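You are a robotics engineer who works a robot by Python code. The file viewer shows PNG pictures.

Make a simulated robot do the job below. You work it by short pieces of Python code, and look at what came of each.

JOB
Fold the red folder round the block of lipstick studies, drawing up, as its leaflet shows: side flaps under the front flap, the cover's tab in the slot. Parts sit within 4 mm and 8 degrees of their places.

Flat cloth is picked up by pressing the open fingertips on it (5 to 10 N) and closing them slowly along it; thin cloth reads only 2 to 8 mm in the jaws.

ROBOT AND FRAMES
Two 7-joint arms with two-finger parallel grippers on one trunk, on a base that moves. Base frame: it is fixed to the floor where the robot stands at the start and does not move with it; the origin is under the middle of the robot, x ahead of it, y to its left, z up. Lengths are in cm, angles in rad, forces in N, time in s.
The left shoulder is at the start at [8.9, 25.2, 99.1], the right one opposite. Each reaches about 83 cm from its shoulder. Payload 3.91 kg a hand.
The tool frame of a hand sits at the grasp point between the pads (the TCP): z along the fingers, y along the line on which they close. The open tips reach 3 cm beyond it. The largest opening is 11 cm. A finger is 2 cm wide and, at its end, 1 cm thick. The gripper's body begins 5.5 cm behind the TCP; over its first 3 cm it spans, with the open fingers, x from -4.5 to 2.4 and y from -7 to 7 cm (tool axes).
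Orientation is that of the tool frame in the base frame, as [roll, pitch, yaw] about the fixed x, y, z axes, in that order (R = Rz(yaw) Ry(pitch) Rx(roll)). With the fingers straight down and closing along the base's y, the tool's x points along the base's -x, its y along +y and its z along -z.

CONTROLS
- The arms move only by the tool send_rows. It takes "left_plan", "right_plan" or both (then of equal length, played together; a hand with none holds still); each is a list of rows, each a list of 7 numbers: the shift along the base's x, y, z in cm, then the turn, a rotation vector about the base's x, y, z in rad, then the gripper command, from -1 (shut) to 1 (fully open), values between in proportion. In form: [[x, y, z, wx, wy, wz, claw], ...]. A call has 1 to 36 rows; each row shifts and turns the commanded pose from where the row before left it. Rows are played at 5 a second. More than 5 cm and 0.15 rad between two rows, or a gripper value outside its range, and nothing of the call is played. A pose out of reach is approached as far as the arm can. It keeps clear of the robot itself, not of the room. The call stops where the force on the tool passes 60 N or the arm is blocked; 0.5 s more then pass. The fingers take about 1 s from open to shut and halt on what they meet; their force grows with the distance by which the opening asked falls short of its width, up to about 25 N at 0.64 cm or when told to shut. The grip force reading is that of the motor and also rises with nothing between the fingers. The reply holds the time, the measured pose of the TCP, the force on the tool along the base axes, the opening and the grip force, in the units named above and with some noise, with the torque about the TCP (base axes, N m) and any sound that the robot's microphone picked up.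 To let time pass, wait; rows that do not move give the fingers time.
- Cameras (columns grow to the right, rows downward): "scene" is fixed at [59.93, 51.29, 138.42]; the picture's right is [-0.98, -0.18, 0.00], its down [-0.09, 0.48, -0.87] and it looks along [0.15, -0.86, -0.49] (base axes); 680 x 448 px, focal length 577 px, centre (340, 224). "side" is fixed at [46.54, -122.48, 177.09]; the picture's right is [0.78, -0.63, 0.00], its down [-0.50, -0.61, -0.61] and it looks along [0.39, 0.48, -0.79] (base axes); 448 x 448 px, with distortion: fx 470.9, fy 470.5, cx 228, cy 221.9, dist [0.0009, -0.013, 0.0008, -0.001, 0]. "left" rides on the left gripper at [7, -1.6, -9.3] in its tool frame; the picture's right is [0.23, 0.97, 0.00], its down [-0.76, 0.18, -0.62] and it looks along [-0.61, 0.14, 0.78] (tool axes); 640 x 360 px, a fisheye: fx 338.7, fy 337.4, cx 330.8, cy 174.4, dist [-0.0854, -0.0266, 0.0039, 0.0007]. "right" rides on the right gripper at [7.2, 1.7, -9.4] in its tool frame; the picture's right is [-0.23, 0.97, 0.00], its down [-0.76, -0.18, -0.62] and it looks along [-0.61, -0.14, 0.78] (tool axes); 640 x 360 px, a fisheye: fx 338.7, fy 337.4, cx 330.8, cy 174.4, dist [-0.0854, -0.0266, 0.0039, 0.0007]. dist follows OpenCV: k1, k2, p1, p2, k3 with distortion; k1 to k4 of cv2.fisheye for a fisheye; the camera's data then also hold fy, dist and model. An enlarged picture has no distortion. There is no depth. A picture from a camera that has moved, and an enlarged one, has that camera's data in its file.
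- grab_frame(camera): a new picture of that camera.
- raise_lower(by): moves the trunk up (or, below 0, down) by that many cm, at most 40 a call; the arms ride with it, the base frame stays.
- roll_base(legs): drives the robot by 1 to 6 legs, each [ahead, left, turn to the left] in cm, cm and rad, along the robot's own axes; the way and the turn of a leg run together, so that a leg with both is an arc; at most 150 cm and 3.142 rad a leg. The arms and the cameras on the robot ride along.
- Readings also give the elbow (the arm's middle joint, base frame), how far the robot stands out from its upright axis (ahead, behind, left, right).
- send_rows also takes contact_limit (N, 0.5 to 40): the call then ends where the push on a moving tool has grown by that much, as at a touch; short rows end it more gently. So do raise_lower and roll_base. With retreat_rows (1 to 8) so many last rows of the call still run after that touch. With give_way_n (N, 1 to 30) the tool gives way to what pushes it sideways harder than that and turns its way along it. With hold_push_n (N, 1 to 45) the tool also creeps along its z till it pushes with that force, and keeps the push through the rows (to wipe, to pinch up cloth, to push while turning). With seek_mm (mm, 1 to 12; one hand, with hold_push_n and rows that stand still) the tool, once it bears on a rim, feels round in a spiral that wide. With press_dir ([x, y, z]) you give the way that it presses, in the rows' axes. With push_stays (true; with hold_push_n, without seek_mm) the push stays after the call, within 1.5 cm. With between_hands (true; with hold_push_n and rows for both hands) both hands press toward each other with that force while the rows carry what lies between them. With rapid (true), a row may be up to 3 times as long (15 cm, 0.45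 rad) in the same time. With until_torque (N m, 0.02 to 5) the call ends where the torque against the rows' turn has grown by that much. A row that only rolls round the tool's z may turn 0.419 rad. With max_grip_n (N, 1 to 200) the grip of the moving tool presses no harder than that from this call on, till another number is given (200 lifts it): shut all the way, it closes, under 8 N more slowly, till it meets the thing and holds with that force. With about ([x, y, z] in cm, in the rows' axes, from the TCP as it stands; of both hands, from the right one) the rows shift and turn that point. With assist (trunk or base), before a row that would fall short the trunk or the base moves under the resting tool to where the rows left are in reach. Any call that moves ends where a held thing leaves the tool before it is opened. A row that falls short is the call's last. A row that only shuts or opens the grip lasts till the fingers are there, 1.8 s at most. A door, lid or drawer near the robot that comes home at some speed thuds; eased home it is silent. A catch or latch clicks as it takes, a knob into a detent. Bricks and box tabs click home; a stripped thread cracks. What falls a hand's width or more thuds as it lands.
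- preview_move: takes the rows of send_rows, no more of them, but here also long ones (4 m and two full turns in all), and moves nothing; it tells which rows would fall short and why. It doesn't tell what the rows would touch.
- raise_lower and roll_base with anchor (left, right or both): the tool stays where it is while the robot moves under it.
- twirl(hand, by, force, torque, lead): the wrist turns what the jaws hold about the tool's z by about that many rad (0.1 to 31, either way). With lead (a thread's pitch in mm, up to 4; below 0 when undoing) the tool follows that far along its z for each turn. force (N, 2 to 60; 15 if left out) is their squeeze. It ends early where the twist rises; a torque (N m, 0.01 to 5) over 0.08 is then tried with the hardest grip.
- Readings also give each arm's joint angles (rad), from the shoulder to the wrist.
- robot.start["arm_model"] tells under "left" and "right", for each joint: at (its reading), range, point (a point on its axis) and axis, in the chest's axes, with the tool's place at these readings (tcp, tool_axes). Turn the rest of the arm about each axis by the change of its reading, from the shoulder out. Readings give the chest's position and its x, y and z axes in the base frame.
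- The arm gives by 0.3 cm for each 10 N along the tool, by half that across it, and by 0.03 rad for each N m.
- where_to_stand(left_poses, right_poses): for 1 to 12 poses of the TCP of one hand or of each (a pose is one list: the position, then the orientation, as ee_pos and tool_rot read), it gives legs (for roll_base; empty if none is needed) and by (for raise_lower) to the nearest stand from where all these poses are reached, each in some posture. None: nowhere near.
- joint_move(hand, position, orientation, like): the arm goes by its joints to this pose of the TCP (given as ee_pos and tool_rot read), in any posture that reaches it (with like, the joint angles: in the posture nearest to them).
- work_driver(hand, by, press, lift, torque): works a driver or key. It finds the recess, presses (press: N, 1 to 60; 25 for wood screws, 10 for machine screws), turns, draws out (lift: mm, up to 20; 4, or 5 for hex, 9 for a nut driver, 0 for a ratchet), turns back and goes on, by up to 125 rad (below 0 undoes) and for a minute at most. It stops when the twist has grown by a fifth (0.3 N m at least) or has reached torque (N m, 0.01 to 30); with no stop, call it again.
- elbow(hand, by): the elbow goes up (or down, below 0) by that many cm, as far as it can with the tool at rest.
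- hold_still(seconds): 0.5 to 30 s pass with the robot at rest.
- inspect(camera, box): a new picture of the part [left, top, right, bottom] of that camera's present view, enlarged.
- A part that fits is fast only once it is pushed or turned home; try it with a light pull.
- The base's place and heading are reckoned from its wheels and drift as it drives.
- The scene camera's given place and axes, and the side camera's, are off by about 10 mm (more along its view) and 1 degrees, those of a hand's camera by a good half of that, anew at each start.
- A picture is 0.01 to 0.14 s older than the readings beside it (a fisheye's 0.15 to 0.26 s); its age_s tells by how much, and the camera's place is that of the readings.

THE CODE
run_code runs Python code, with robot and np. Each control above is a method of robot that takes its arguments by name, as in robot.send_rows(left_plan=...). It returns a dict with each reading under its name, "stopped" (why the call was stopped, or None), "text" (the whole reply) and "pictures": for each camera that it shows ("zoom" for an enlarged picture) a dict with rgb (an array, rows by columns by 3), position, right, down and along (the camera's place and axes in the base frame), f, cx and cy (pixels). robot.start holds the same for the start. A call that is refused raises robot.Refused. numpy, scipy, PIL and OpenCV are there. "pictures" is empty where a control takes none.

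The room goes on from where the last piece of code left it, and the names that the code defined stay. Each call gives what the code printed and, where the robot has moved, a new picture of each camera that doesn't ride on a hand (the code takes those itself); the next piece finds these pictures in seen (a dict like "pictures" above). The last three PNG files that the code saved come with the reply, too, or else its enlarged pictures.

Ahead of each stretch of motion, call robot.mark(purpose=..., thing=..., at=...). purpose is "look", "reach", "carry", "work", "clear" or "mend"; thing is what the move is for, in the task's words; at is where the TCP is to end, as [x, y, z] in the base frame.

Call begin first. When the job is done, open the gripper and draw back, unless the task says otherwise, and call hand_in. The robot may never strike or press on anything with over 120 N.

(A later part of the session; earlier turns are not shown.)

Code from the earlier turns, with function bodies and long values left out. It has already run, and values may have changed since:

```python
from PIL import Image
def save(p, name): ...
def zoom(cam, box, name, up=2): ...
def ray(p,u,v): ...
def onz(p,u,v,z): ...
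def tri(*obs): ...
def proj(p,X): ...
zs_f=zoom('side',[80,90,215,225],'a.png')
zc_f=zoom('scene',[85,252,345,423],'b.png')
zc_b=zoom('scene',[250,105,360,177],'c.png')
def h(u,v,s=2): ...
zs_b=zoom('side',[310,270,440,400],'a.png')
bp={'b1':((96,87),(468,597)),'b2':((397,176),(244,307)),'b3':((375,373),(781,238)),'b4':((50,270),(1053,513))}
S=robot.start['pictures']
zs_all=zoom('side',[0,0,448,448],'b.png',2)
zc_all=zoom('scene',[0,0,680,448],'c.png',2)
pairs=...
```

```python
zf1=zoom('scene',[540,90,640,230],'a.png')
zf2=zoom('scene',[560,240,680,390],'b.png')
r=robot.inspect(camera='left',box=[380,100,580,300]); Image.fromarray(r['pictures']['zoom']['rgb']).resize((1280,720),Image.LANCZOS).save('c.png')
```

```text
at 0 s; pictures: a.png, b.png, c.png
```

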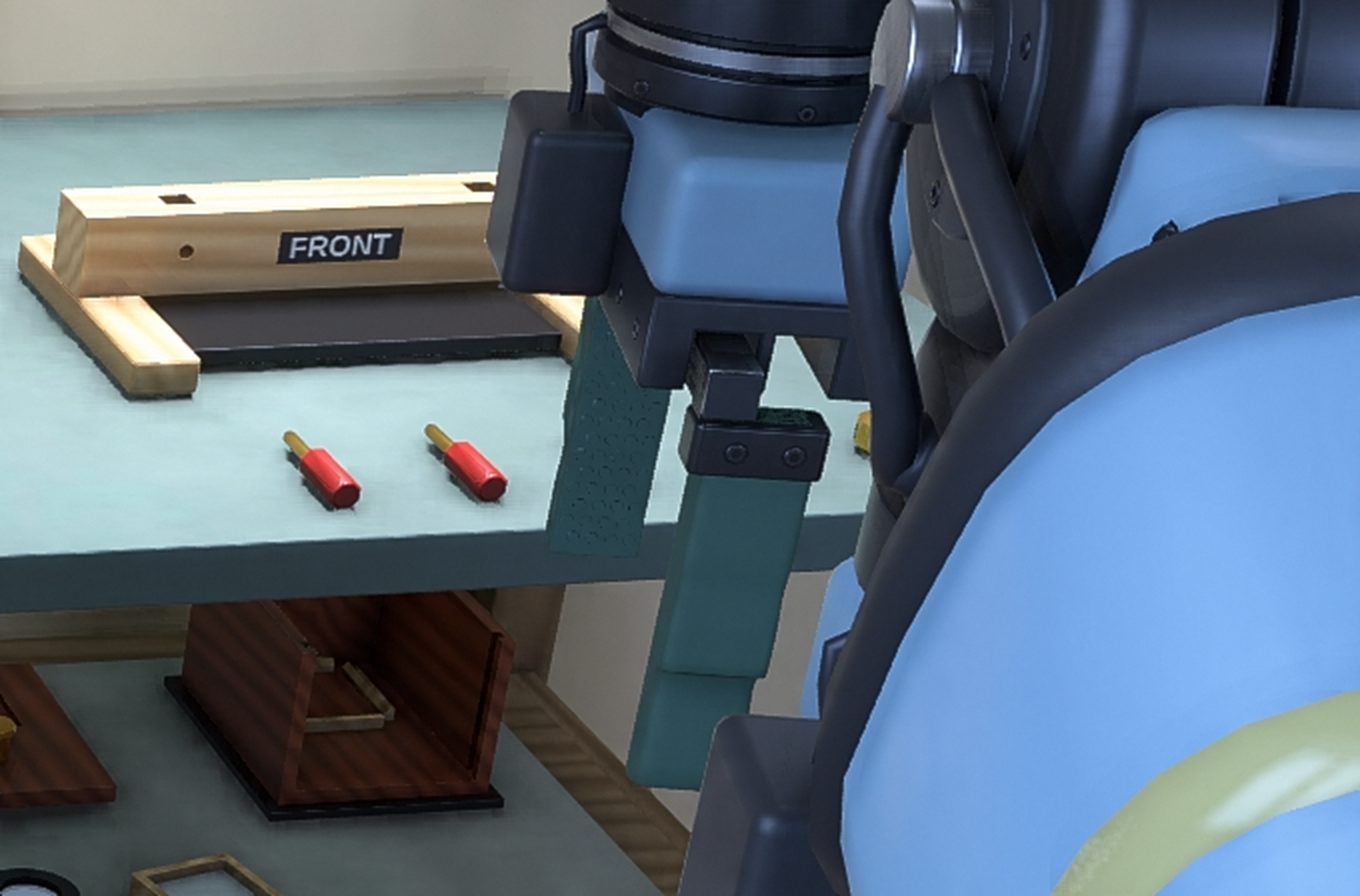

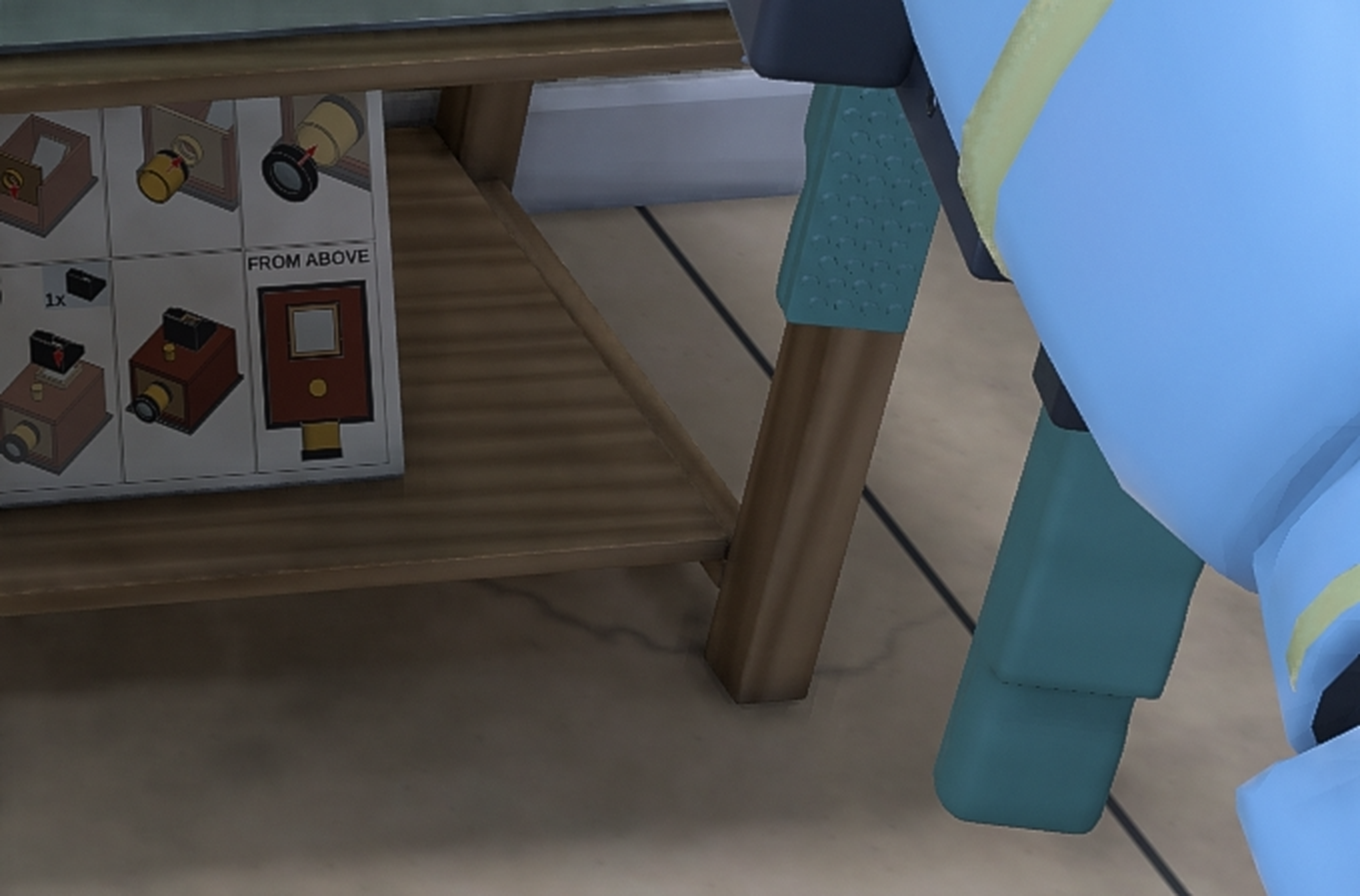

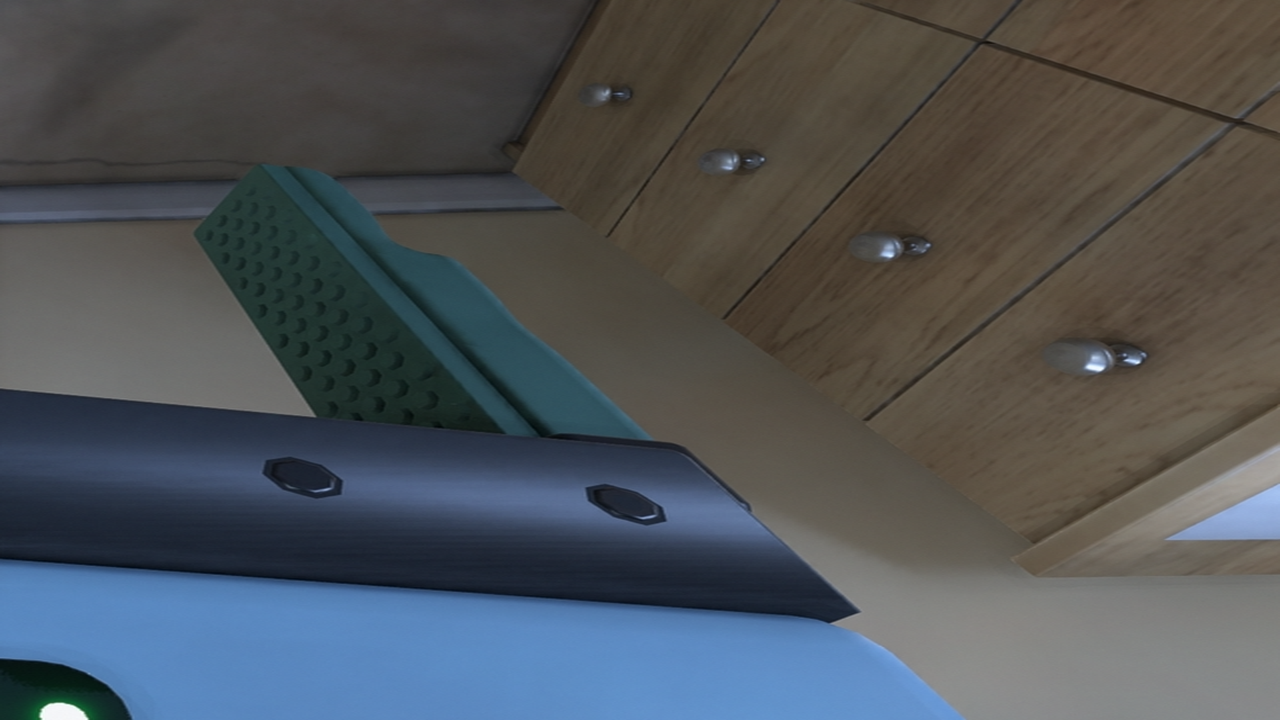

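```python
from scipy.spatial.transform import Rotation as Rot, Slerp
from scipy.optimize import least_squares
def rpy2R(r): return Rot.from_euler('xyz',r).as_matrix()
def R2rpy(R): return Rot.from_matrix(R).as_euler('xyz')
def Rz(a): return Rot.from_euler('z',a).as_matrix()
def Ry(a): return Rot.from_euler('y',a).as_matrix()
def Rx(a): return Rot.from_euler('x',a).as_matrix()
D=np.deg2rad
AM=robot.start['arm_model']
def fk(hand,q,chest_p,chest_A):
    m=AM[hand]; R=np.eye(3); t=np.zeros(3); pts=[]; axs=[]
    for i in range(7):
        p=np.array(m['point'][i]); a=np.array(m['axis'][i]); a=a/np.linalg.norm(a)
        pts.append(R@p+t); axs.append(R@a)
        Ri=Rot.from_rotvec(a*(q[i]-m['at'][i])).as_matrix()
        t=R@(p-Ri@p)+t; R=R@Ri
    C=np.array(chest_A).T
    tcp=C@(R@np.array(m['tcp'])+t)+chest_p
    return tcp, C@R@np.array(m['tool_axes']).T, [C@p+chest_p for p in pts],[C@a for a in axs]
st=robot.start
for hd in ['left','right']:
    a,b,c,_=fk(hd,st[hd+'_joint angles'],np.array(st['chest position']),st['chest axes']); print(a,'\n',b,c[3],c[5])
# rail size from the hand camera
p=S['left']; Rl=rpy2R(st['left_tool_rot']); Pl=np.array(st['left_ee_pos'])
def totool(p,R,P,u,v,ax,val):
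    o,d=ray(p,u,v); o=R.T@(o-P); d=R.T@d; return o+d*(val-o[ax])/d[ax]
for uv in [(120,183),(520,243),(100,245),(537,297)]: print('rail',totool(p,Rl,Pl,*uv,0,2.4))
for uv in [(443,131),(428,157)]: print('tipL+',totool(p,Rl,Pl,*uv,1,5.5))
for uv in [(207,83),(215,100)]: print('tipL-',totool(p,Rl,Pl,*uv,1,-5.5))
TO=np.array([78.0,-85.8,0]); TH=0.297; RT=Rz(TH)
def T2B(x,y,z=0): return TO+RT@np.array([x,y,z])
def B2T(P): return RT.T@(np.array(P)-TO)
Rfwd=np.array([[0,1,0],[0,0,1],[1,0,0]]).T.astype(float)  # x left, y up, z ahead
Rpick=Rz(D(31))@Ry(D(15))@Rz(D(-15))@Rfwd
Ppick=np.array([94.3,-111.0,79.7])
Rplace=Rz(D(27))@Ry(D(13))@Rz(D(-15))@Rfwd
Pplace=np.array([86.5,-27.0,77.3])
r=robot.where_to_stand(right_poses=[list(Ppick)+list(R2rpy(Rpick)),list(Pplace)+list(R2rpy(Rplace))]); print(r)
r=robot.preview_move(right_plan=[[30,0,-25,0,0,0,1]]); print(r)
```

```text
[ 42.94   4.91 105.76] 
 [[-1.  0. -0.]
 [ 0.  1.  0.]
 [ 0.  0. -1.]] [ 39.57  32.13 110.65] [ 42.97   4.89 124.76]
[ 41.15 -28.13 104.35] 
 [[-1. -0.  0.]
 [-0.  1. -0.]
 [-0. -0. -1.]] [ 17.61 -48.01 121.89] [ 41.15 -28.09 123.34]
rail [ 2.4  -5.14 -4.8 ]
rail [ 2.4   4.44 -4.64]
rail [ 2.4  -4.84 -6.46]
rail [ 2.4   4.32 -6.39]
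tipL+ [0.48 5.5  4.28]
tipL+ [-1.36  5.5   4.58]
tipL- [ 1.15 -5.5   2.96]
tipL- [-0.41 -5.5   4.46]
{'stopped': None, 'text': 'legs: [[22.5, -60.0, 0.0], [0.0, 0.0, 0.524]]\nby: -10.0', 'legs': [[22.5, -60.0, 0.0], [0.0, 0.0, 0.524]], 'by': -10.0, 'pictures': {}}
{'stopped': None, 'text': 'right hand would fall short: row 1 (row 1: joint 2 at its end (1 is at the shoulder); short by 5.8 cm and 0.0 rad; another posture of the arm reaches the last pose; with assist the robot looks for a place from which the rows are in reach)', 'right hand would fall short': 'row 1 (row 1: joint 2 at its end (1 is at the shoulder); short by 5.8 cm and 0.0 rad; another posture of the arm reaches the last pose; with assist the robot looks for a place from which the rows are in reach)', 'pictures': {}}
at 0 s; pictures: scene, side
```

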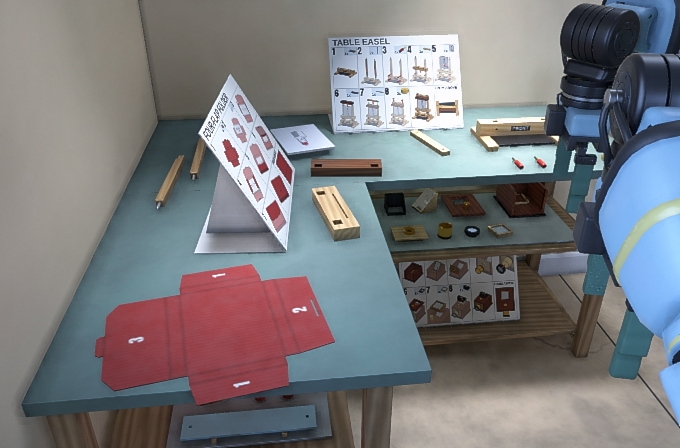

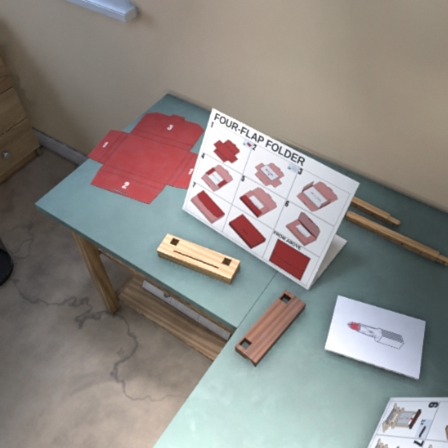

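```python
def ik(hand,P,R,cp,cA,q0,w=0.02):
    rg=np.array(AM[hand]['range']); lo=rg[:,0]+0.03; hi=rg[:,1]-0.03
    q0=np.clip(q0,lo+1e-3,hi-1e-3)
    def f(q):
        a,b,_,_=fk(hand,q,cp,cA)
        return np.r_[(a-P),30*Rot.from_matrix(b@R.T).as_rotvec(),w*(q-q0)]
    s=least_squares(f,q0,bounds=(lo,hi)); 
    return s.x,np.linalg.norm(s.fun[:6]),np.min(np.minimum(s.x-rg[:,0],rg[:,1]-s.x))
def chest_at(x,y,hd,dz=0):
    b=T2B(x,y); Rr=Rz(hd)
    return b+Rr@np.array([7.3,0,100.3+dz]), (Rr@np.array(st['chest axes']).T).T
def iks(hand,P,R,cp,cA,n=14,seed=0):
    rng=np.random.default_rng(seed); rg=np.array(AM[hand]['range']); out=[]
    for i in range(n):
        q,e,m=ik(hand,P,R,cp,cA,rng.uniform(rg[:,0],rg[:,1]))
        if e<0.1: out.append((m,q,fk(hand,q,cp,cA)[2][3]))
    return sorted(out,key=lambda o:-o[0])
cp,cA=chest_at(-40,44,TH,-5)
for nm,P,R in [('pick',Ppick,Rpick),('place',Pplace,Rplace)]:
    print(nm)
    for m,q,el in iks('right',P,R,cp,cA): print(round(m,2),q,B2T(el))
# continuous path from start posture
def path_ik(hand,P0,R0,P1,R1,cp,cA,q,n=12):
    sl=Slerp([0,1],Rot.from_matrix([R0,R1]))
    for s in np.linspace(0,1,n+1)[1:]:
        q,e,m=ik(hand,P0+(P1-P0)*s,sl(s).as_matrix(),cp,cA,q,0.05); print(round(s,2),q,round(e,2),round(m,2),B2T(fk(hand,q,cp,cA)[2][3]))
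    return q
q=np.array(st['right_joint angles']); P0,R0,_,_=fk('right',q,cp,cA)
q=path_ik('right',P0,R0,Ppick,Rpick,cp,cA,q,8)
q=path_ik('right',Ppick,Rpick,Pplace,Rplace,cp,cA,q,8)
```

```text
pick
0.71 [ 1.02  1.84 -1.07  1.42  1.01  0.53  2.29] [-32.18 -13.96 100.59]
0.61 [ 1.02  0.61  1.07  1.42  1.06 -1.4   0.57] [-19.97  -2.45  70.86]
0.57 [ 0.53  0.87  0.85  1.42 -1.6   0.93 -2.43] [-31.17  -8.14  74.35]
0.57 [ 0.54  0.87  0.85  1.42 -1.61  0.95 -2.43] [-30.94  -8.    74.16]
0.57 [ 0.41  2.   -0.82  1.42 -1.71 -0.79 -1.  ] [-26.49 -12.38 105.2 ]
0.54 [ 0.72  0.76  0.92  1.42 -1.79  1.12 -2.46] [-27.28  -5.92  71.97]
0.54 [ 0.72  0.76  0.92  1.42 -1.79  1.12 -2.46] [-27.26  -5.91  71.96]
0.48 [ 0.12  1.08  0.8   1.42 -1.17  0.61 -2.52] [-35.89 -11.63  81.17]
0.4 [ 0.06  2.17 -0.81  1.42 -1.43 -1.04 -1.  ] [-20.15  -9.97 107.13]
0.38 [ 1.53  1.8  -1.4   1.42 -2.48 -0.42 -0.64] [-34.4  -14.29  97.38]
0.35 [ 1.82  1.79 -1.61  1.42  0.45  0.39  2.65] [-35.25 -14.31  95.68]
0.09 [-0.52  1.28  1.01  1.42  2.78 -0.38  0.12] [-36.87 -13.82  89.78]
0.03 [-0.85  1.33  1.21  1.42  0.02  0.36  2.97] [-36.33 -14.16  92.61]
0.03 [ 1.58  0.45  1.44  1.42 -2.71  1.77 -2.97] [-7.57  1.63 77.73]
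place
0.22 [ 1.54 -0.18 -1.15  1.32 -0.52 -1.41  2.77] [-4.84 27.57 75.39]
0.03 [ 2.06 -0.13 -1.8   1.32  0.13 -1.52 -2.97] [ 1.09 26.07 88.82]
0.03 [ 2.06 -0.13 -1.8   1.32  0.13 -1.52 -2.97] [ 1.09 26.07 88.82]
0.03 [ 2.2  -0.18 -1.98  1.32 -2.83  1.49  0.32] [ 1.17 27.41 92.92]
0.03 [ 1.71 -0.13 -1.36  1.32  2.83  1.49 -0.2 ] [-1.99 25.99 79.35]
0.03 [ 1.27 -0.37 -0.77  1.32  2.27  1.18 -0.65] [-11.36  32.82  71.09]
0.03 [ 2.06 -0.13 -1.8   1.32  0.13 -1.52 -2.97] [ 1.09 26.07 88.82]
0.03 [ 2.06 -0.13 -1.8   1.32  0.13 -1.52 -2.97] [ 1.09 26.07 88.82]
0.12 [ 0.46  2.08  0.6   2.04  2.19 -1.48  0.86] 0.0 0.47 [-25.63  -9.45 111.1 ]
0.25 [ 0.56  1.77  0.54  2.06  1.97 -1.51  0.94] 0.0 0.45 [-27.96 -13.5  102.07]
0.38 [ 0.55  1.44  0.66  2.05  1.73 -1.61  0.97] 0.0 0.4 [-28.92 -14.43  91.36]
0.5 [ 0.5   1.21  0.78  1.99  1.58 -1.59  0.92] 0.0 0.42 [-30.24 -13.07  84.12]
0.62 [ 0.48  1.05  0.85  1.89  1.48 -1.49  0.86] 0.0 0.52 [-31.32 -11.19  79.4 ]
0.75 [ 0.5   0.93  0.88  1.77  1.43 -1.35  0.81] 0.0 0.65 [-31.51  -9.35  76.13]
0.88 [ 0.56  0.85  0.89  1.61  1.4  -1.21  0.76] 0.0 0.8 [-30.59  -7.77  73.87]
1.0 [ 0.66  0.8   0.89  1.42  1.41 -1.06  0.69] 0.0 0.94 [-28.54  -6.6   72.56]
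0.12 [ 0.62  0.61  0.81  1.8   1.16 -1.02  0.98] 0.0 0.71 [-29.23  -2.09  68.11]
0.25 [ 0.66  0.43  0.66  2.07  0.84 -1.05  1.2 ] 0.0 0.44 [-27.77   3.31  64.7 ]
0.38 [ 0.73  0.22  0.44  2.24  0.5  -1.1   1.32] 0.0 0.27 [-25.25  10.32  62.33]
0.5 [ 0.78 -0.02  0.2   2.29  0.13 -1.11  1.37] 0.0 0.22 [-23.36  18.78  61.61]
0.62 [ 0.79 -0.25 -0.03  2.22 -0.22 -1.02  1.42] 0.0 0.15 [-23.04  27.23  62.81]
0.75 [ 0.82 -0.37 -0.26  2.03 -0.58 -0.94  1.65] 0.0 0.03 [-22.51  31.59  64.47]
0.88 [ 0.97 -0.37 -0.49  1.73 -0.85 -1.    2.05] 0.0 0.03 [-18.6   32.19  66.17]
1.0 [ 1.27 -0.37 -0.77  1.32 -0.88 -1.18  2.49] 0.0 0.03 [-11.36  32.82  71.08]
at 0 s; pictures: none, as the robot has not moved
```

```python
def ik_el(hand,P,R,cp,cA,q0,elz):
    rg=np.array(AM[hand]['range']); lo=rg[:,0]+0.02; hi=rg[:,1]-0.02
    q0=np.clip(q0,lo+1e-3,hi-1e-3)
    def f(q):
        a,b,pts,_=fk(hand,q,cp,cA)
        return np.r_[(a-P),30*Rot.from_matrix(b@R.T).as_rotvec(),0.1*(pts[3][2]-elz),0.01*(q-q0)]
    s=least_squares(f,q0,bounds=(lo,hi))
    return s.x,np.linalg.norm(s.fun[:6]),np.min(np.minimum(s.x-rg[:,0],rg[:,1]-s.x))
for (x,y,hd) in [(-40,46,TH),(-40,50,TH),(-36,52,TH),(-40,44,TH+0.2)]:
    cp,cA=chest_at(x,y,hd,0); print(x,y,hd)
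    q=np.array([0.66,0.8,0.89,1.42,1.41,-1.06,0.69])
    for ez in [78,84,90,96,102]:
        q,e,m=ik_el('right',Ppick,Rpick,cp,cA,q,ez); print('  ',q,round(e,2),round(m,2),B2T(fk('right',q,cp,cA)[2][3]))
for (x,y,hd) in [(-36,60,TH),(-36,68,TH),(-38,60,TH+0.2),(-38,52,TH+0.3)]:
    cp,cA=chest_at(x,y,hd,0); print('place',x,y,hd)
    q=np.array([0.66,0.8,0.89,1.42,1.41,-1.06,0.69])
    for ez in [72,80,90,100]:
        q,e,m=ik_el('right',Pplace,Rplace,cp,cA,q,ez); print('  ',q,round(e,2),round(m,2),B2T(fk('right',q,cp,cA)[2][3]))
```

```text
-40 46 0.297
   [ 0.62  0.82  0.83  1.25  1.57 -0.96  0.5 ] 0.0 1.04 [-29.31  -5.03  78.  ]
   [ 0.28  1.04  0.66  1.25  2.07 -0.65  0.4 ] 0.0 0.79 [-34.07  -8.84  84.  ]
   [-0.03  1.22  0.61  1.25  2.66 -0.48  0.07] 0.0 0.2 [-35.13 -11.09  90.  ]
   [-0.13  1.27  0.63  1.25  2.84 -0.46 -0.04] 0.06 0.02 [-35.04 -11.5   91.53]
   [-0.14  1.27  0.64  1.25  2.84 -0.46 -0.04] 0.13 0.02 [-35.05 -11.52  91.62]
-40 50 0.297
   [ 1.02  0.76  1.04  1.01  1.2  -1.27  0.31] 0.01 0.74 [-21.31  -0.08  79.07]
   [ 0.52  1.05  0.61  1.    2.03 -0.82  0.29] 0.0 0.83 [-30.31  -4.98  84.  ]
   [ 0.22  1.27  0.41  1.    2.7  -0.64  0.  ] 0.0 0.16 [-32.06  -7.33  90.  ]
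   [ 0.16  1.31  0.39  1.01  2.84 -0.62 -0.07] 0.05 0.02 [-32.04  -7.64  91.18]
   [ 0.15  1.31  0.39  1.01  2.84 -0.62 -0.06] 0.11 0.02 [-32.06  -7.66  91.25]
-36 52 0.297
   [ 0.96  0.81  1.13  0.96  1.24 -1.33  0.26] 0.02 0.68 [-19.12   0.81  79.69]
   [ 1.48  0.73  1.56  0.96  0.47 -1.65 -0.01] 0.0 0.36 [-9.87  2.49 84.  ]
   [ 1.82  0.76  1.85  0.96 -0.05 -1.7  -0.27] 0.0 0.31 [-6.87  1.81 90.  ]
   [ 2.12  0.85  2.1   0.96 -0.54 -1.63 -0.51] 0.0 0.38 [-7.25  0.1  96.  ]
   [ 2.55  1.05  2.4   0.96 -1.16 -1.37 -0.73] 0.0 0.17 [-12.43  -3.09 102.  ]
-40 44 0.497
   [ 0.24  0.75  1.22  1.33  1.67 -0.97  0.49] 0.0 1.04 [-28.88  -4.68  78.  ]
   [-0.13  0.86  1.11  1.33  2.12 -0.69  0.36] 0.0 0.74 [-33.26  -7.89  84.  ]
   [-0.45  0.97  1.06  1.33  2.67 -0.52  0.05] 0.0 0.19 [-34.37 -10.03  90.  ]
   [-0.54  0.99  1.06  1.33  2.84 -0.5  -0.06] 0.05 0.02 [-34.29 -10.49  91.65]
   [-0.55  1.    1.06  1.34  2.84 -0.5  -0.06] 0.13 0.02 [-34.3  -10.51  91.74]
place -36 60 0.297
   [ 0.76 -0.38 -0.34  1.84 -0.81 -0.78  1.91] 0.01 0.02 [-20.48  48.11  69.19]
   [ 0.76 -0.38 -0.34  1.84 -0.81 -0.78  1.91] 0.03 0.02 [-20.46  48.11  69.2 ]
   [ 0.76 -0.38 -0.34  1.84 -0.81 -0.78  1.92] 0.05 0.02 [-20.43  48.11  69.2 ]
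   [ 0.76 -0.38 -0.34  1.84 -0.81 -0.78  1.92] 0.08 0.02 [-20.4   48.11  69.21]
place -36 68 0.297
   [ 0.72 -0.38 -0.13  1.97 -0.49 -0.73  1.58] 0.01 0.02 [-21.28  55.53  68.78]
   [ 0.73 -0.38 -0.13  1.97 -0.49 -0.73  1.58] 0.02 0.02 [-21.26  55.53  68.78]
   [ 0.73 -0.38 -0.13  1.97 -0.49 -0.73  1.58] 0.04 0.02 [-21.24  55.53  68.79]
   [ 0.73 -0.38 -0.13  1.97 -0.49 -0.73  1.58] 0.06 0.02 [-21.21  55.53  68.79]
place -38 60 0.497
   [ 0.73 -0.38 -0.1   1.98 -0.74 -0.76  1.79] 0.01 0.02 [-20.87  50.68  68.79]
   [ 0.73 -0.38 -0.1   1.98 -0.74 -0.76  1.79] 0.02 0.02 [-20.85  50.68  68.79]
   [ 0.73 -0.38 -0.1   1.98 -0.74 -0.76  1.79] 0.05 0.02 [-20.83  50.68  68.8 ]
   [ 0.73 -0.38 -0.1   1.98 -0.74 -0.76  1.79] 0.07 0.02 [-20.8   50.69  68.8 ]
place -38 52 0.597
   [ 0.76 -0.38 -0.18  1.9  -0.99 -0.84  2.04] 0.01 0.02 [-19.34  44.89  69.06]
   [ 0.76 -0.38 -0.18  1.9  -0.99 -0.84  2.04] 0.03 0.02 [-19.32  44.89  69.06]
   [ 0.76 -0.38 -0.18  1.9  -0.99 -0.84  2.04] 0.05 0.02 [-19.29  44.9   69.07]
   [ 0.76 -0.38 -0.18  1.9  -0.99 -0.84  2.04] 0.08 0.02 [-19.27  44.91  69.07]
at 0 s; pictures: none, as the robot has not moved
```

```python
LAST=dict(robot.start)
def upd(r):
    for k,v in r.items():
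        if k not in('pictures',): LAST[k]=v
    return r
def leg_to(X,Y,hd):
    x,y,a=LAST['robot x, y, heading']; d=Rz(a).T@np.array([X-x,Y-y,0]); th=hd-a
    if abs(th)<1e-4: return [d[0],d[1],0.0]
    s=np.sin(th)/th;c=(1-np.cos(th))/th
    al=np.linalg.solve([[s,-c],[c,s]],d[:2]); return [float(al[0]),float(al[1]),float(th)]
g=T2B(-40,48); leg=leg_to(g[0],g[1],TH); print(g,leg)
robot.mark(purpose='reach',thing='block of lipstick studies',at=[94.3,-111.0,79.7])
r=upd(robot.roll_base(legs=[leg])); print(r['text'])
```

```text
[ 25.7  -51.61   0.  ] [17.76096622258544, -54.992232174095, 0.296]
t: 5.4
left_ee_pos: [65.05, -33.4, 105.85]
left_tool_rot: [3.141, 0.0, -2.831]
left_contact_force: [-0.4, -0.3, -0.2]
left_wrist_torque: [0.0, 0.0, 0.04]
left_gripper_width: 10.99
left_grasp_force: 0.0
left_joint angles: [2.527, 0.29, -1.161, 1.681, 1.974, -2.011, 1.548]
left_elbow: [53.42, -8.74, 110.61]
right_ee_pos: [73.41, -65.4, 104.5]
right_tool_rot: [3.141, -0.001, -2.833]
right_contact_force: [-0.9, -0.8, -0.2]
right_wrist_torque: [0.0, -0.05, 0.0]
right_gripper_width: 10.97
right_grasp_force: 0.0
right_joint angles: [0.363, 2.327, 0.712, 1.972, 2.358, -1.55, 0.771]
right_elbow: [57.17, -91.46, 121.52]
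trunk travel left (down, up): [-25.0, 26.4]
robot x, y, heading: [25.7, -51.36, 0.311]
stands out: [48.7, 32.1, 39.1, 56.1]
chest position: [32.54, -48.98, 100.38]
chest axes: [[0.7688, 0.2454, -0.5906], [-0.3043, 0.9526, -0.0003], [0.5625, 0.1799, 0.807]]
at 5 s; pictures: scene, side
```

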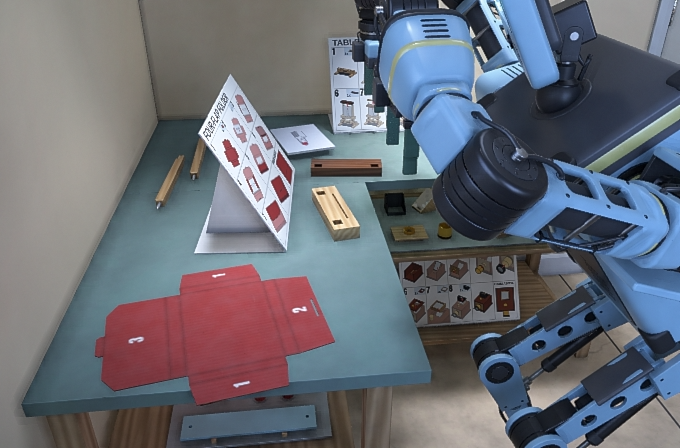

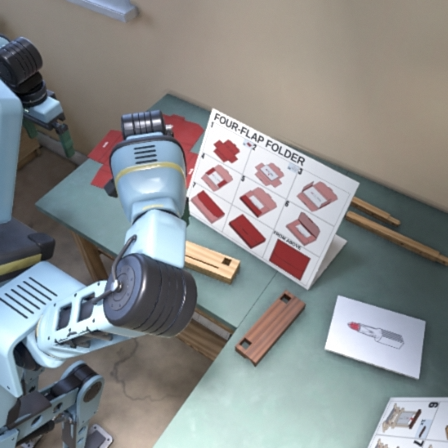

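```python
SHOTS=[]
def pose(hd): return np.array(LAST[hd+'_ee_pos'],float), rpy2R(LAST[hd+'_tool_rot'])
def shot(cam,name=None,up=2):
    r=upd(robot.grab_frame(camera=cam)); p=dict(r['pictures'][cam]); p['cam']=cam; p['t']=LAST['t']
    p['base']=list(LAST['robot x, y, heading'])
    if cam in('left','right'): p['P'],p['R']=pose(cam)
    SHOTS.append(p)
    if name:
        im=Image.fromarray(np.asarray(p['rgb']).astype(np.uint8)); im.resize((im.width*up,im.height*up),Image.LANCZOS).save(name)
    return p
pl1=shot('left','a.png'); pr1=shot('right','b.png')
X,e=tri((seen['scene'],487,348),(seen['side'],90,392)); print('knee',B2T(X),e)
def rows_between(P0,R0,P1,R1,g0,g1,n=None,vmax=3.5,wmax=0.12):
    dP=P1-P0; w=Rot.from_matrix(R1@R0.T).as_rotvec()
    if n is None: n=max(1,int(np.ceil(max(np.linalg.norm(dP)/vmax,np.linalg.norm(w)/wmax))))
    return [list(dP/n)+list(w/n)+[g0+(g1-g0)*(i+1)/n] for i in range(n)]
P0,R0=pose('right')
Ppre=Ppick-Rpick[:,2]*12+np.array([0,0,4])
print(Ppre,B2T(Ppre))
rows=rows_between(P0,R0,Ppre,Rpick,1,0.5)
print(len(rows),robot.preview_move(right_plan=rows)['text'])
cp=np.array(LAST['chest position']); cA=LAST['chest axes']
q=path_ik('right',P0,R0,Ppre,Rpick,cp,cA,np.array(LAST['right_joint angles']),8)
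```

```text
knee [-26.29  31.47  41.59] [0.2464842430709684, 0.2464842430709618]
[  83.1 -114.1   86.7] [ -3.4  -28.56  86.7 ]
17 every row is in reach
0.12 [ 0.51  2.03  0.6   2.07  2.18 -1.53  0.88] 0.0 0.44 [-25.92  -5.65 115.1 ]
0.25 [ 0.61  1.63  0.63  2.12  1.94 -1.69  0.98] 0.0 0.32 [-27.86  -9.76 102.77]
0.38 [ 0.57  1.28  0.84  2.11  1.73 -1.84  0.96] 0.0 0.17 [-28.86  -9.18  91.76]
0.5 [ 0.52  1.06  1.01  2.04  1.58 -1.86  0.87] 0.0 0.15 [-30.34  -6.96  85.11]
0.62 [ 0.51  0.91  1.13  1.93  1.48 -1.79  0.77] 0.0 0.22 [-31.36  -4.7   81.04]
0.75 [ 0.53  0.82  1.21  1.79  1.43 -1.69  0.7 ] 0.0 0.32 [-31.51  -2.96  78.6 ]
0.88 [ 0.57  0.77  1.27  1.61  1.39 -1.57  0.63] 0.0 0.44 [-30.83  -1.95  77.37]
1.0 [ 0.64  0.76  1.32  1.41  1.37 -1.44  0.58] 0.0 0.57 [-29.53  -1.79  77.22]
at 5 s; pictures: scene, side, a.png, b.png
```

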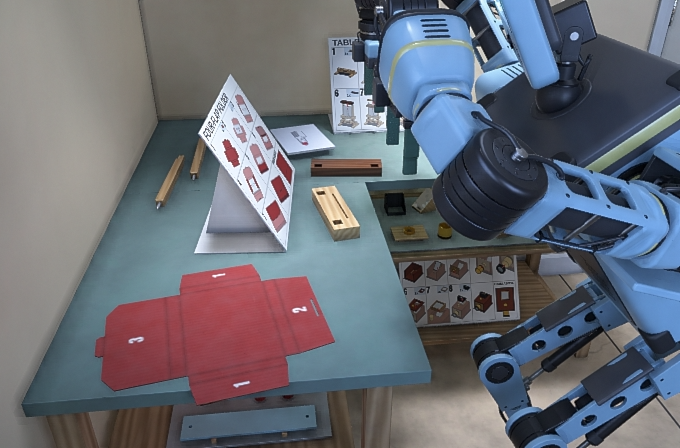

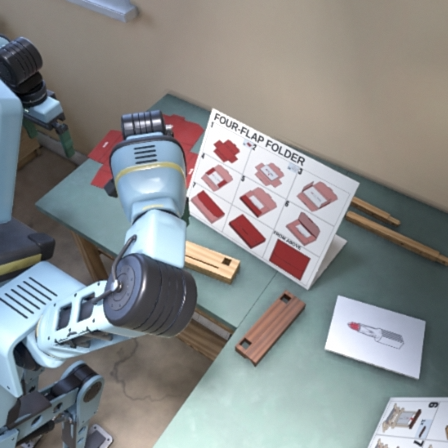

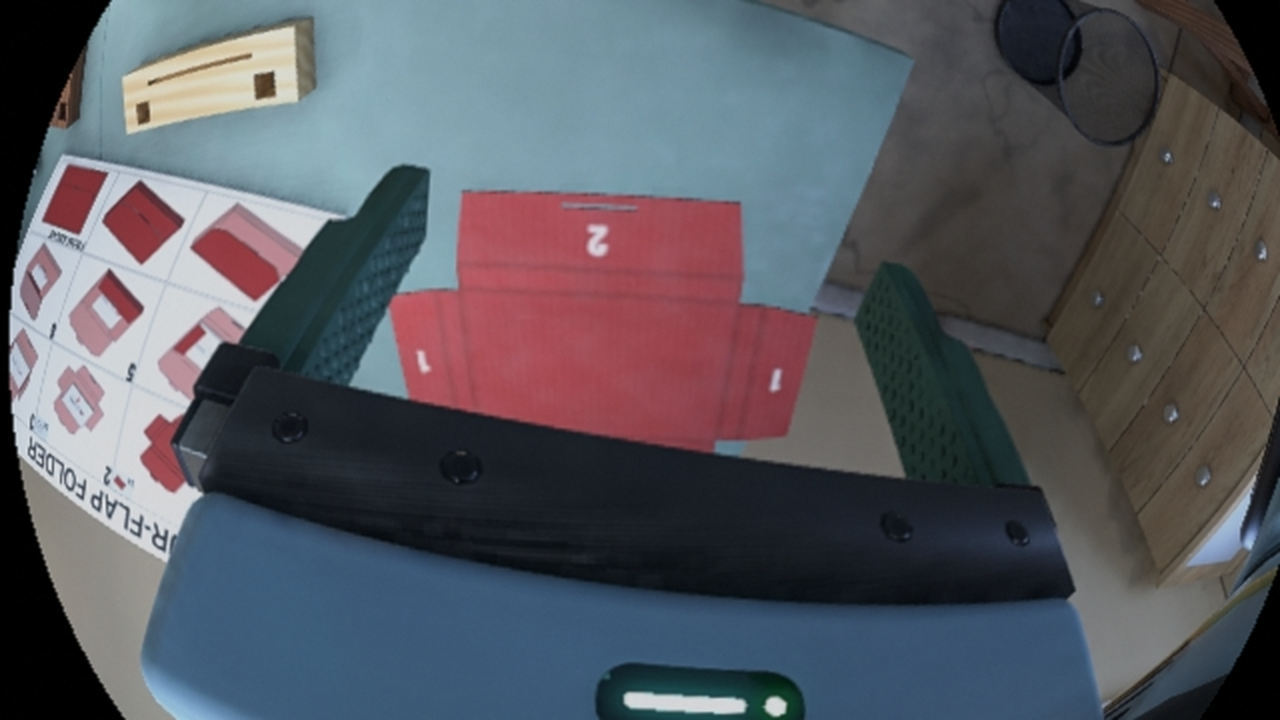

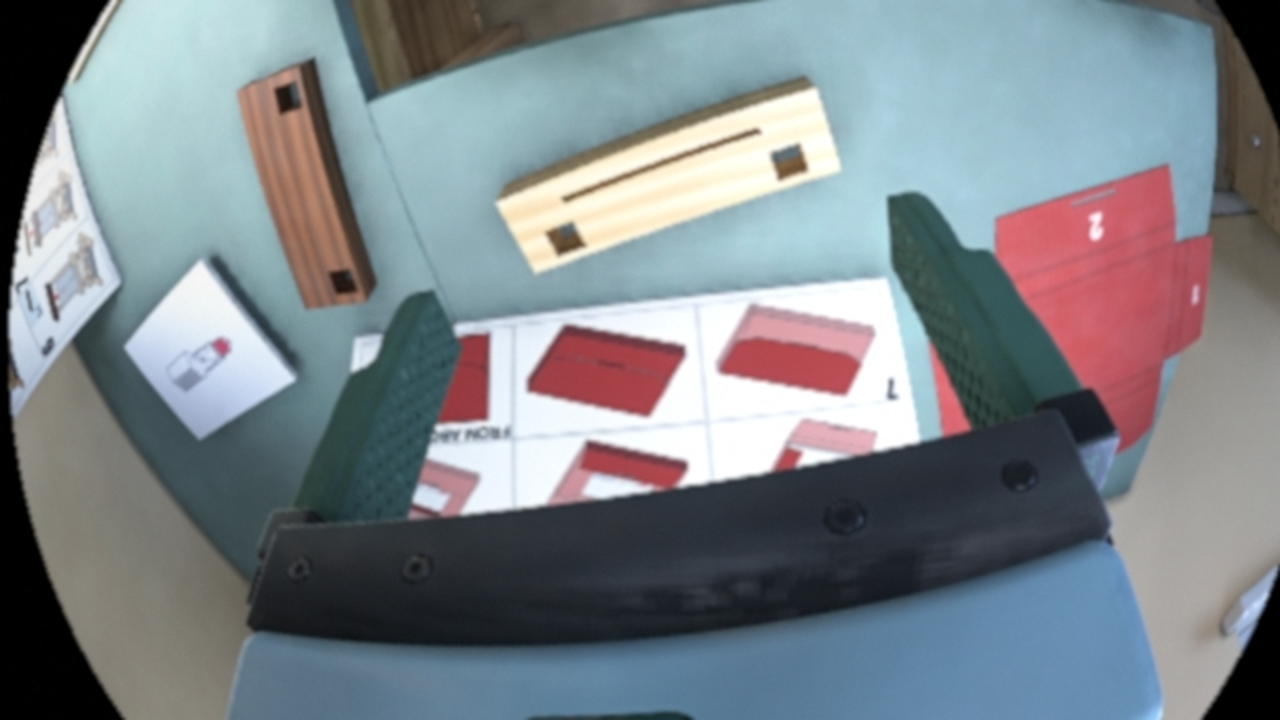

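```python
CMD={}
def sync(hd):
    P,R=pose(hd); g=CMD[hd][2] if hd in CMD else 1.0
    CMD[hd]=[P,R,g]
sync('left');sync('right')
def g_of(w): return float(np.clip(w/11*2-1,-1,1))
def brief(r,hands=('left','right')):
    s='t %.1f stopped=%s'%(r['t'],r['stopped'])
    for hd in hands:
        s+='\n %s P%s T%s rpy%s F%s tq%s w%.2f gf%.1f\n    q%s elbowT%s'%(hd,np.array(r[hd+'_ee_pos']),B2T(r[hd+'_ee_pos']),np.round(r[hd+'_tool_rot'],3).tolist(),r[hd+'_contact_force'],r[hd+'_wrist_torque'],r[hd+'_gripper_width'],r[hd+'_grasp_force'],np.array(r[hd+'_joint angles']),B2T(r[hd+'_elbow']))
    known=('t:','left_','right_','trunk','robot x','stands','chest')
    ex=[l for l in r['text'].split('\n') if not l.startswith(known)]
    print(s, '\n'.join(['']+ex), 'chest',r['chest position'])
def play(left=None,right=None,show=True,**kw):
    a={}
    if left is not None: a['left_plan']=[[float(x) for x in r] for r in left]
    if right is not None: a['right_plan']=[[float(x) for x in r] for r in right]
    r=upd(robot.send_rows(**a,**kw))
    for hd,rows in(('left',left),('right',right)):
        if rows is None: continue
        if r['stopped'] or any(k in kw for k in('hold_push_n','give_way_n','about')):
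            CMD[hd][2]=rows[-1][6]; sync(hd)
        else:
            for x in rows:
                CMD[hd][0]=CMD[hd][0]+np.array(x[:3]); CMD[hd][1]=Rot.from_rotvec(x[3:6]).as_matrix()@CMD[hd][1]
            CMD[hd][2]=rows[-1][6]
    if show: brief(r,[hd for hd,x in(('left',left),('right',right)) if x is not None])
    return r
rows=rows_between(CMD['right'][0],CMD['right'][1],Ppre,Rpick,1,g_of(8.3))
robot.mark(purpose='reach',thing='block of lipstick studies',at=[94.3,-111.0,79.7])
r=play(right=rows[:11])
pr2=shot('right','a.png')
```

```text
t 8.1 stopped=None
 right P[ 79.63 -96.84  92.69] T[ -1.67 -11.03  92.69] rpy[2.279, 0.302, 2.413] F[-0.2, 0.5, 0.2] tq[0.0, -0.02, 0.0] w9.21 gf0.2
    q[ 0.41  0.92  1.17  1.91  1.52 -1.7   0.76] elbowT[-33.44  -4.53  81.25] 
right joints allow a turn about the tool's z of: [2.269, -3.665] chest [32.62, -48.94, 100.28]
at 8 s; pictures: scene, side, a.png
```

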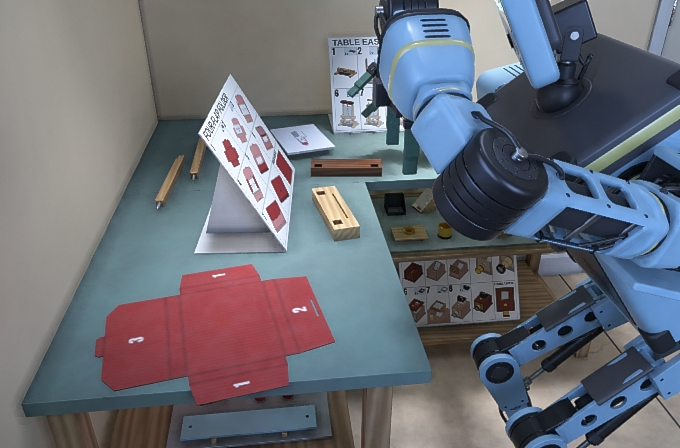

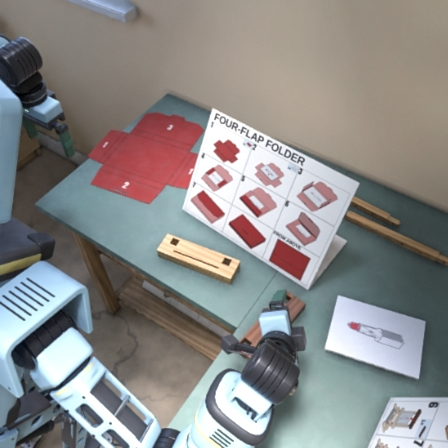

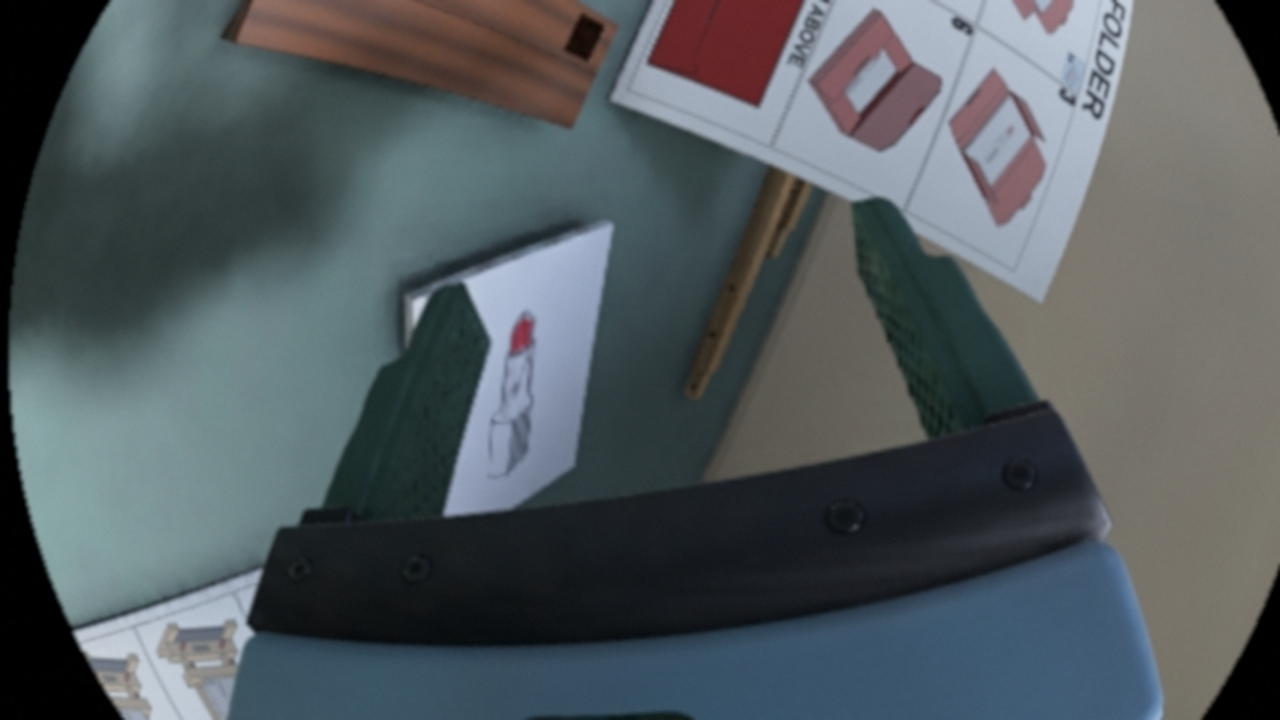

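```python
def sim(hand,way,q=None,n=6,verbose=True,cp=None,cA=None):
    if cp is None: cp=np.array(LAST['chest position']); cA=LAST['chest axes']
    if q is None: q=np.array(LAST[hand+'_joint angles'])
    P0,R0,_,_=fk(hand,q,cp,cA)
    for P1,R1 in way:
        sl=Slerp([0,1],Rot.from_matrix([R0,R1])); mm=9; ee=0; zmin=999
        for s in np.linspace(0,1,n+1)[1:]:
            q,e,m=ik(hand,P0+(P1-P0)*s,sl(s).as_matrix(),cp,cA,q,0.05); mm=min(mm,m); ee=max(ee,e)
            pts=fk(hand,q,cp,cA)[2]; zmin=min(zmin,pts[3][2])
        if verbose: print('   ',q,'err %.2f margin %.2f'%(ee,mm),'elbow',B2T(pts[3]),'wrist',B2T(pts[5]),'minz %.1f'%zmin)
        P0,R0=P1,R1
    return q
cp=np.array(LAST['chest position']); cA=LAST['chest axes']
P0,R0=pose('right')
for ez in [88,92,96,100]:
    q,e,m=ik_el('right',P0,R0,cp,cA,np.array(LAST['right_joint angles']),ez); print(ez,q,e)
    sim('right',[(Ppre,Rpick),(Ppick,Rpick)],q)
```

```text
88 [-0.15  1.02  1.38  1.92  1.74 -1.35  0.74] 5.550192739453547e-06
    [ 0.11  0.88  1.23  1.41  1.83 -1.04  0.56] err 0.00 margin 0.67 elbow [-38.94  -4.18  82.06] wrist [-21.79 -28.07  91.45] minz 82.1
    [ 0.5   0.97  0.74  1.11  1.85 -0.86  0.39] err 0.00 margin 1.01 elbow [-30.35  -5.17  81.7 ] wrist [-10.17 -28.38  84.45] minz 81.7
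92 [-0.44  1.03  1.5   1.92  1.86 -1.19  0.7 ] 5.989882324929267e-06
    [-0.12  0.93  1.22  1.41  2.05 -0.89  0.49] err 0.00 margin 0.67 elbow [-41.57  -5.14  85.46] wrist [-21.79 -28.07  91.45] minz 85.5
    [ 0.34  1.07  0.65  1.11  2.13 -0.73  0.3 ] err 0.00 margin 0.74 elbow [-32.16  -6.71  84.59] wrist [-10.17 -28.38  84.45] minz 84.6
96 [-0.71  1.04  1.63  1.92  1.98 -1.05  0.64] 5.4274975954247015e-06
    [-0.31  0.97  1.23  1.41  2.27 -0.78  0.39] err 0.00 margin 0.49 elbow [-43.07  -5.88  88.68] wrist [-21.79 -28.07  91.45] minz 88.7
    [ 0.2   1.16  0.59  1.11  2.4  -0.64  0.18] err 0.00 margin 0.46 elbow [-33.03  -7.83  87.32] wrist [-10.17 -28.38  84.45] minz 87.3
100 [-0.96  1.02  1.75  1.92  2.11 -0.93  0.57] 5.455365253313231e-06
    [-0.49  1.    1.25  1.41  2.47 -0.71  0.28] err 0.00 margin 0.24 elbow [-43.8   -6.43  91.49] wrist [-21.79 -28.07  91.45] minz 91.5
    [ 0.06  1.23  0.57  1.11  2.67 -0.58  0.04] err 0.00 margin 0.20 elbow [-33.29  -8.62  89.74] wrist [-10.17 -28.38  84.45] minz 89.7
at 8 s; pictures: none, as the robot has not moved
```

```python
r=upd(robot.elbow(hand='right',by=13)); brief(r,['right'])
if r['right_elbow'][2]>90:
    rows=rows_between(CMD['right'][0],CMD['right'][1],Ppre,Rpick,CMD['right'][2],g_of(8.3))
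    r=play(right=rows)
    pr3=shot('right','a.png')
```

```text
t 10.3 stopped=None
 right P[ 79.63 -96.85  92.66] T[ -1.68 -11.04  92.66] rpy[2.28, 0.303, 2.413] F[0.4, -0.1, -0.1] tq[0.0, -0.04, 0.0] w9.21 gf0.1
    q[-0.53  1.03  1.54  1.92  1.9  -1.14  0.68] elbowT[-43.32  -6.52  93.72]  chest [32.55, -49.03, 100.73]
t 12.0 stopped=None
 right P[  83.23 -114.08   86.45] T[ -3.28 -28.57  86.45] rpy[1.827, 0.068, 1.862] F[-0.4, 0.0, 0.9] tq[-0.02, 0.03, -0.02] w8.35 gf0.1
    q[-0.22  0.95  1.22  1.4   2.17 -0.83  0.44] elbowT[-42.07  -5.44  87.28] 
right joints allow a turn about the tool's z of: [2.967, -3.491] chest [32.74, -48.99, 100.13]
at 12 s; pictures: scene, side, a.png
```

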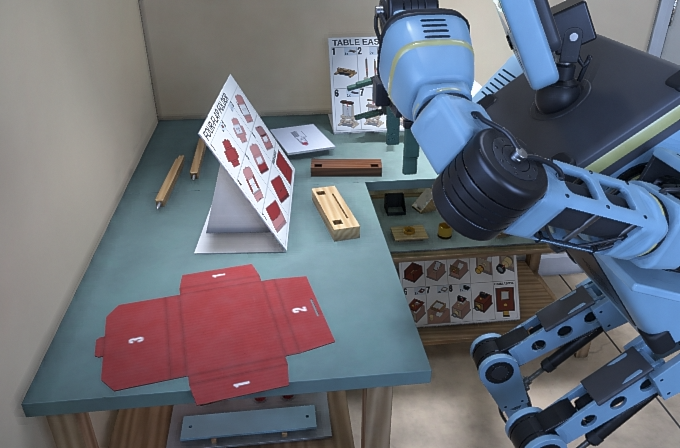

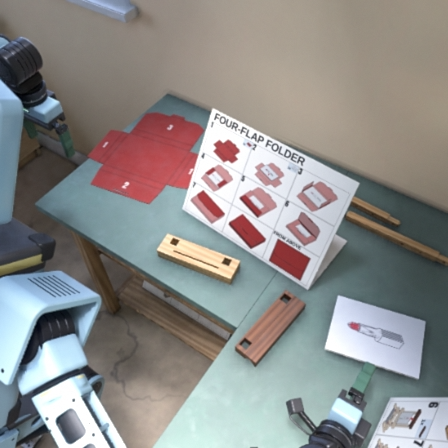

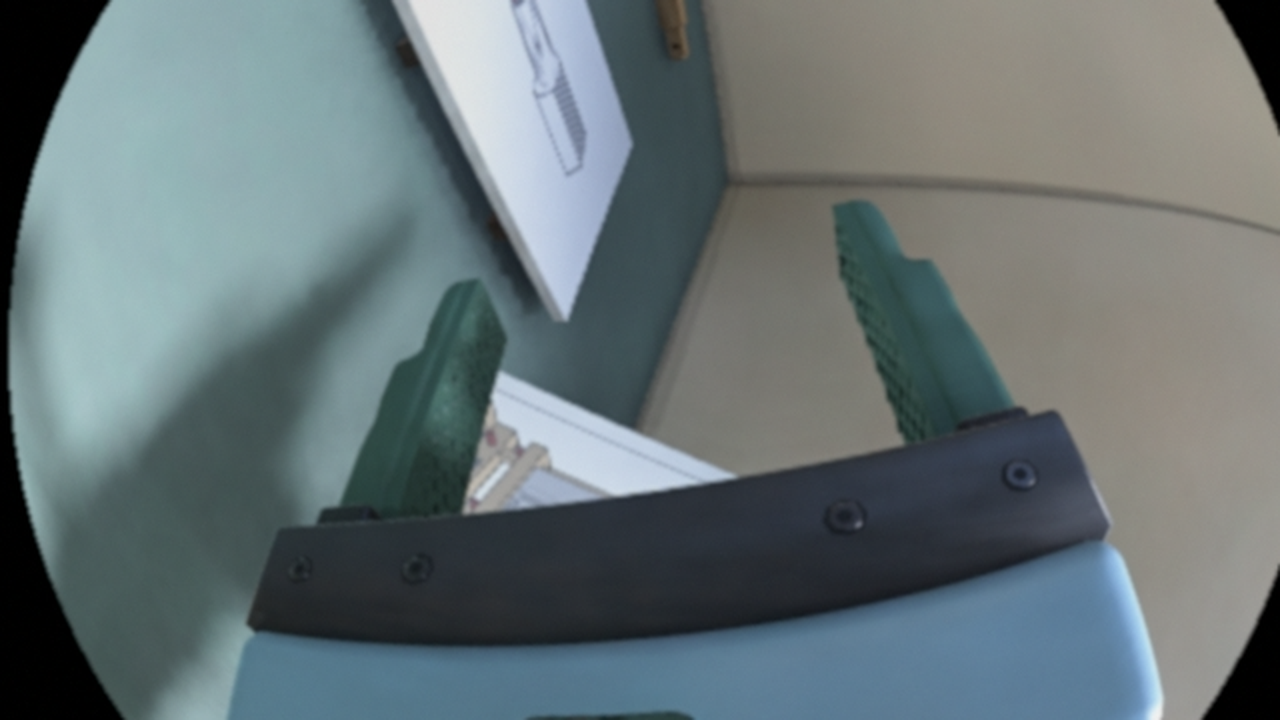

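```python
zs3=zoom('side',[320,330,420,430],'a.png')
r=robot.inspect(camera='right',box=[190,90,450,236]); zr3=dict(r['pictures']['zoom']); Image.fromarray(zr3['rgb']).resize((1280,720),Image.LANCZOS).save('b.png')
print({a:b for a,b in zr3.items() if a!='rgb'},zr3['rgb'].shape)
zc3=zoom('scene',[335,60,435,180],'c.png')
print({a:b for a,b in zc3.items() if a!='rgb'},zc3['rgb'].shape)
print(pose('right'),pose('left'))
```

```text
{'position': array([  72.72, -109.52,   90.01]), 'right': array([ 0.28, -0.09,  0.96]), 'down': array([-0.4 , -0.91,  0.03]), 'along': array([ 0.87, -0.39, -0.29]), 'f': 755.1, 'cx': 350.4, 'cy': 349.5, 'age_s': 0.176} (640, 640, 3)
{'position': array([ 59.93,  51.29, 138.42]), 'right': array([-0.98, -0.18,  0.  ]), 'down': array([-0.09,  0.48, -0.87]), 'along': array([ 0.15, -0.86, -0.49]), 'f': 2155.1, 'cx': 172.0, 'cy': 612.3, 'age_s': 0.09} (448, 680, 3)
(array([  83.23, -114.08,   86.45]), array([[-0.29,  0.22,  0.93],
       [ 0.96,  0.14,  0.26],
       [-0.07,  0.97, -0.25]])) (array([ 65.16, -33.45, 105.85]), array([[-0.95, -0.31,  0.  ],
       [-0.31,  0.95, -0.  ],
       [ 0.  , -0.  , -1.  ]]))
at 12 s; pictures: a.png, b.png, c.png
```

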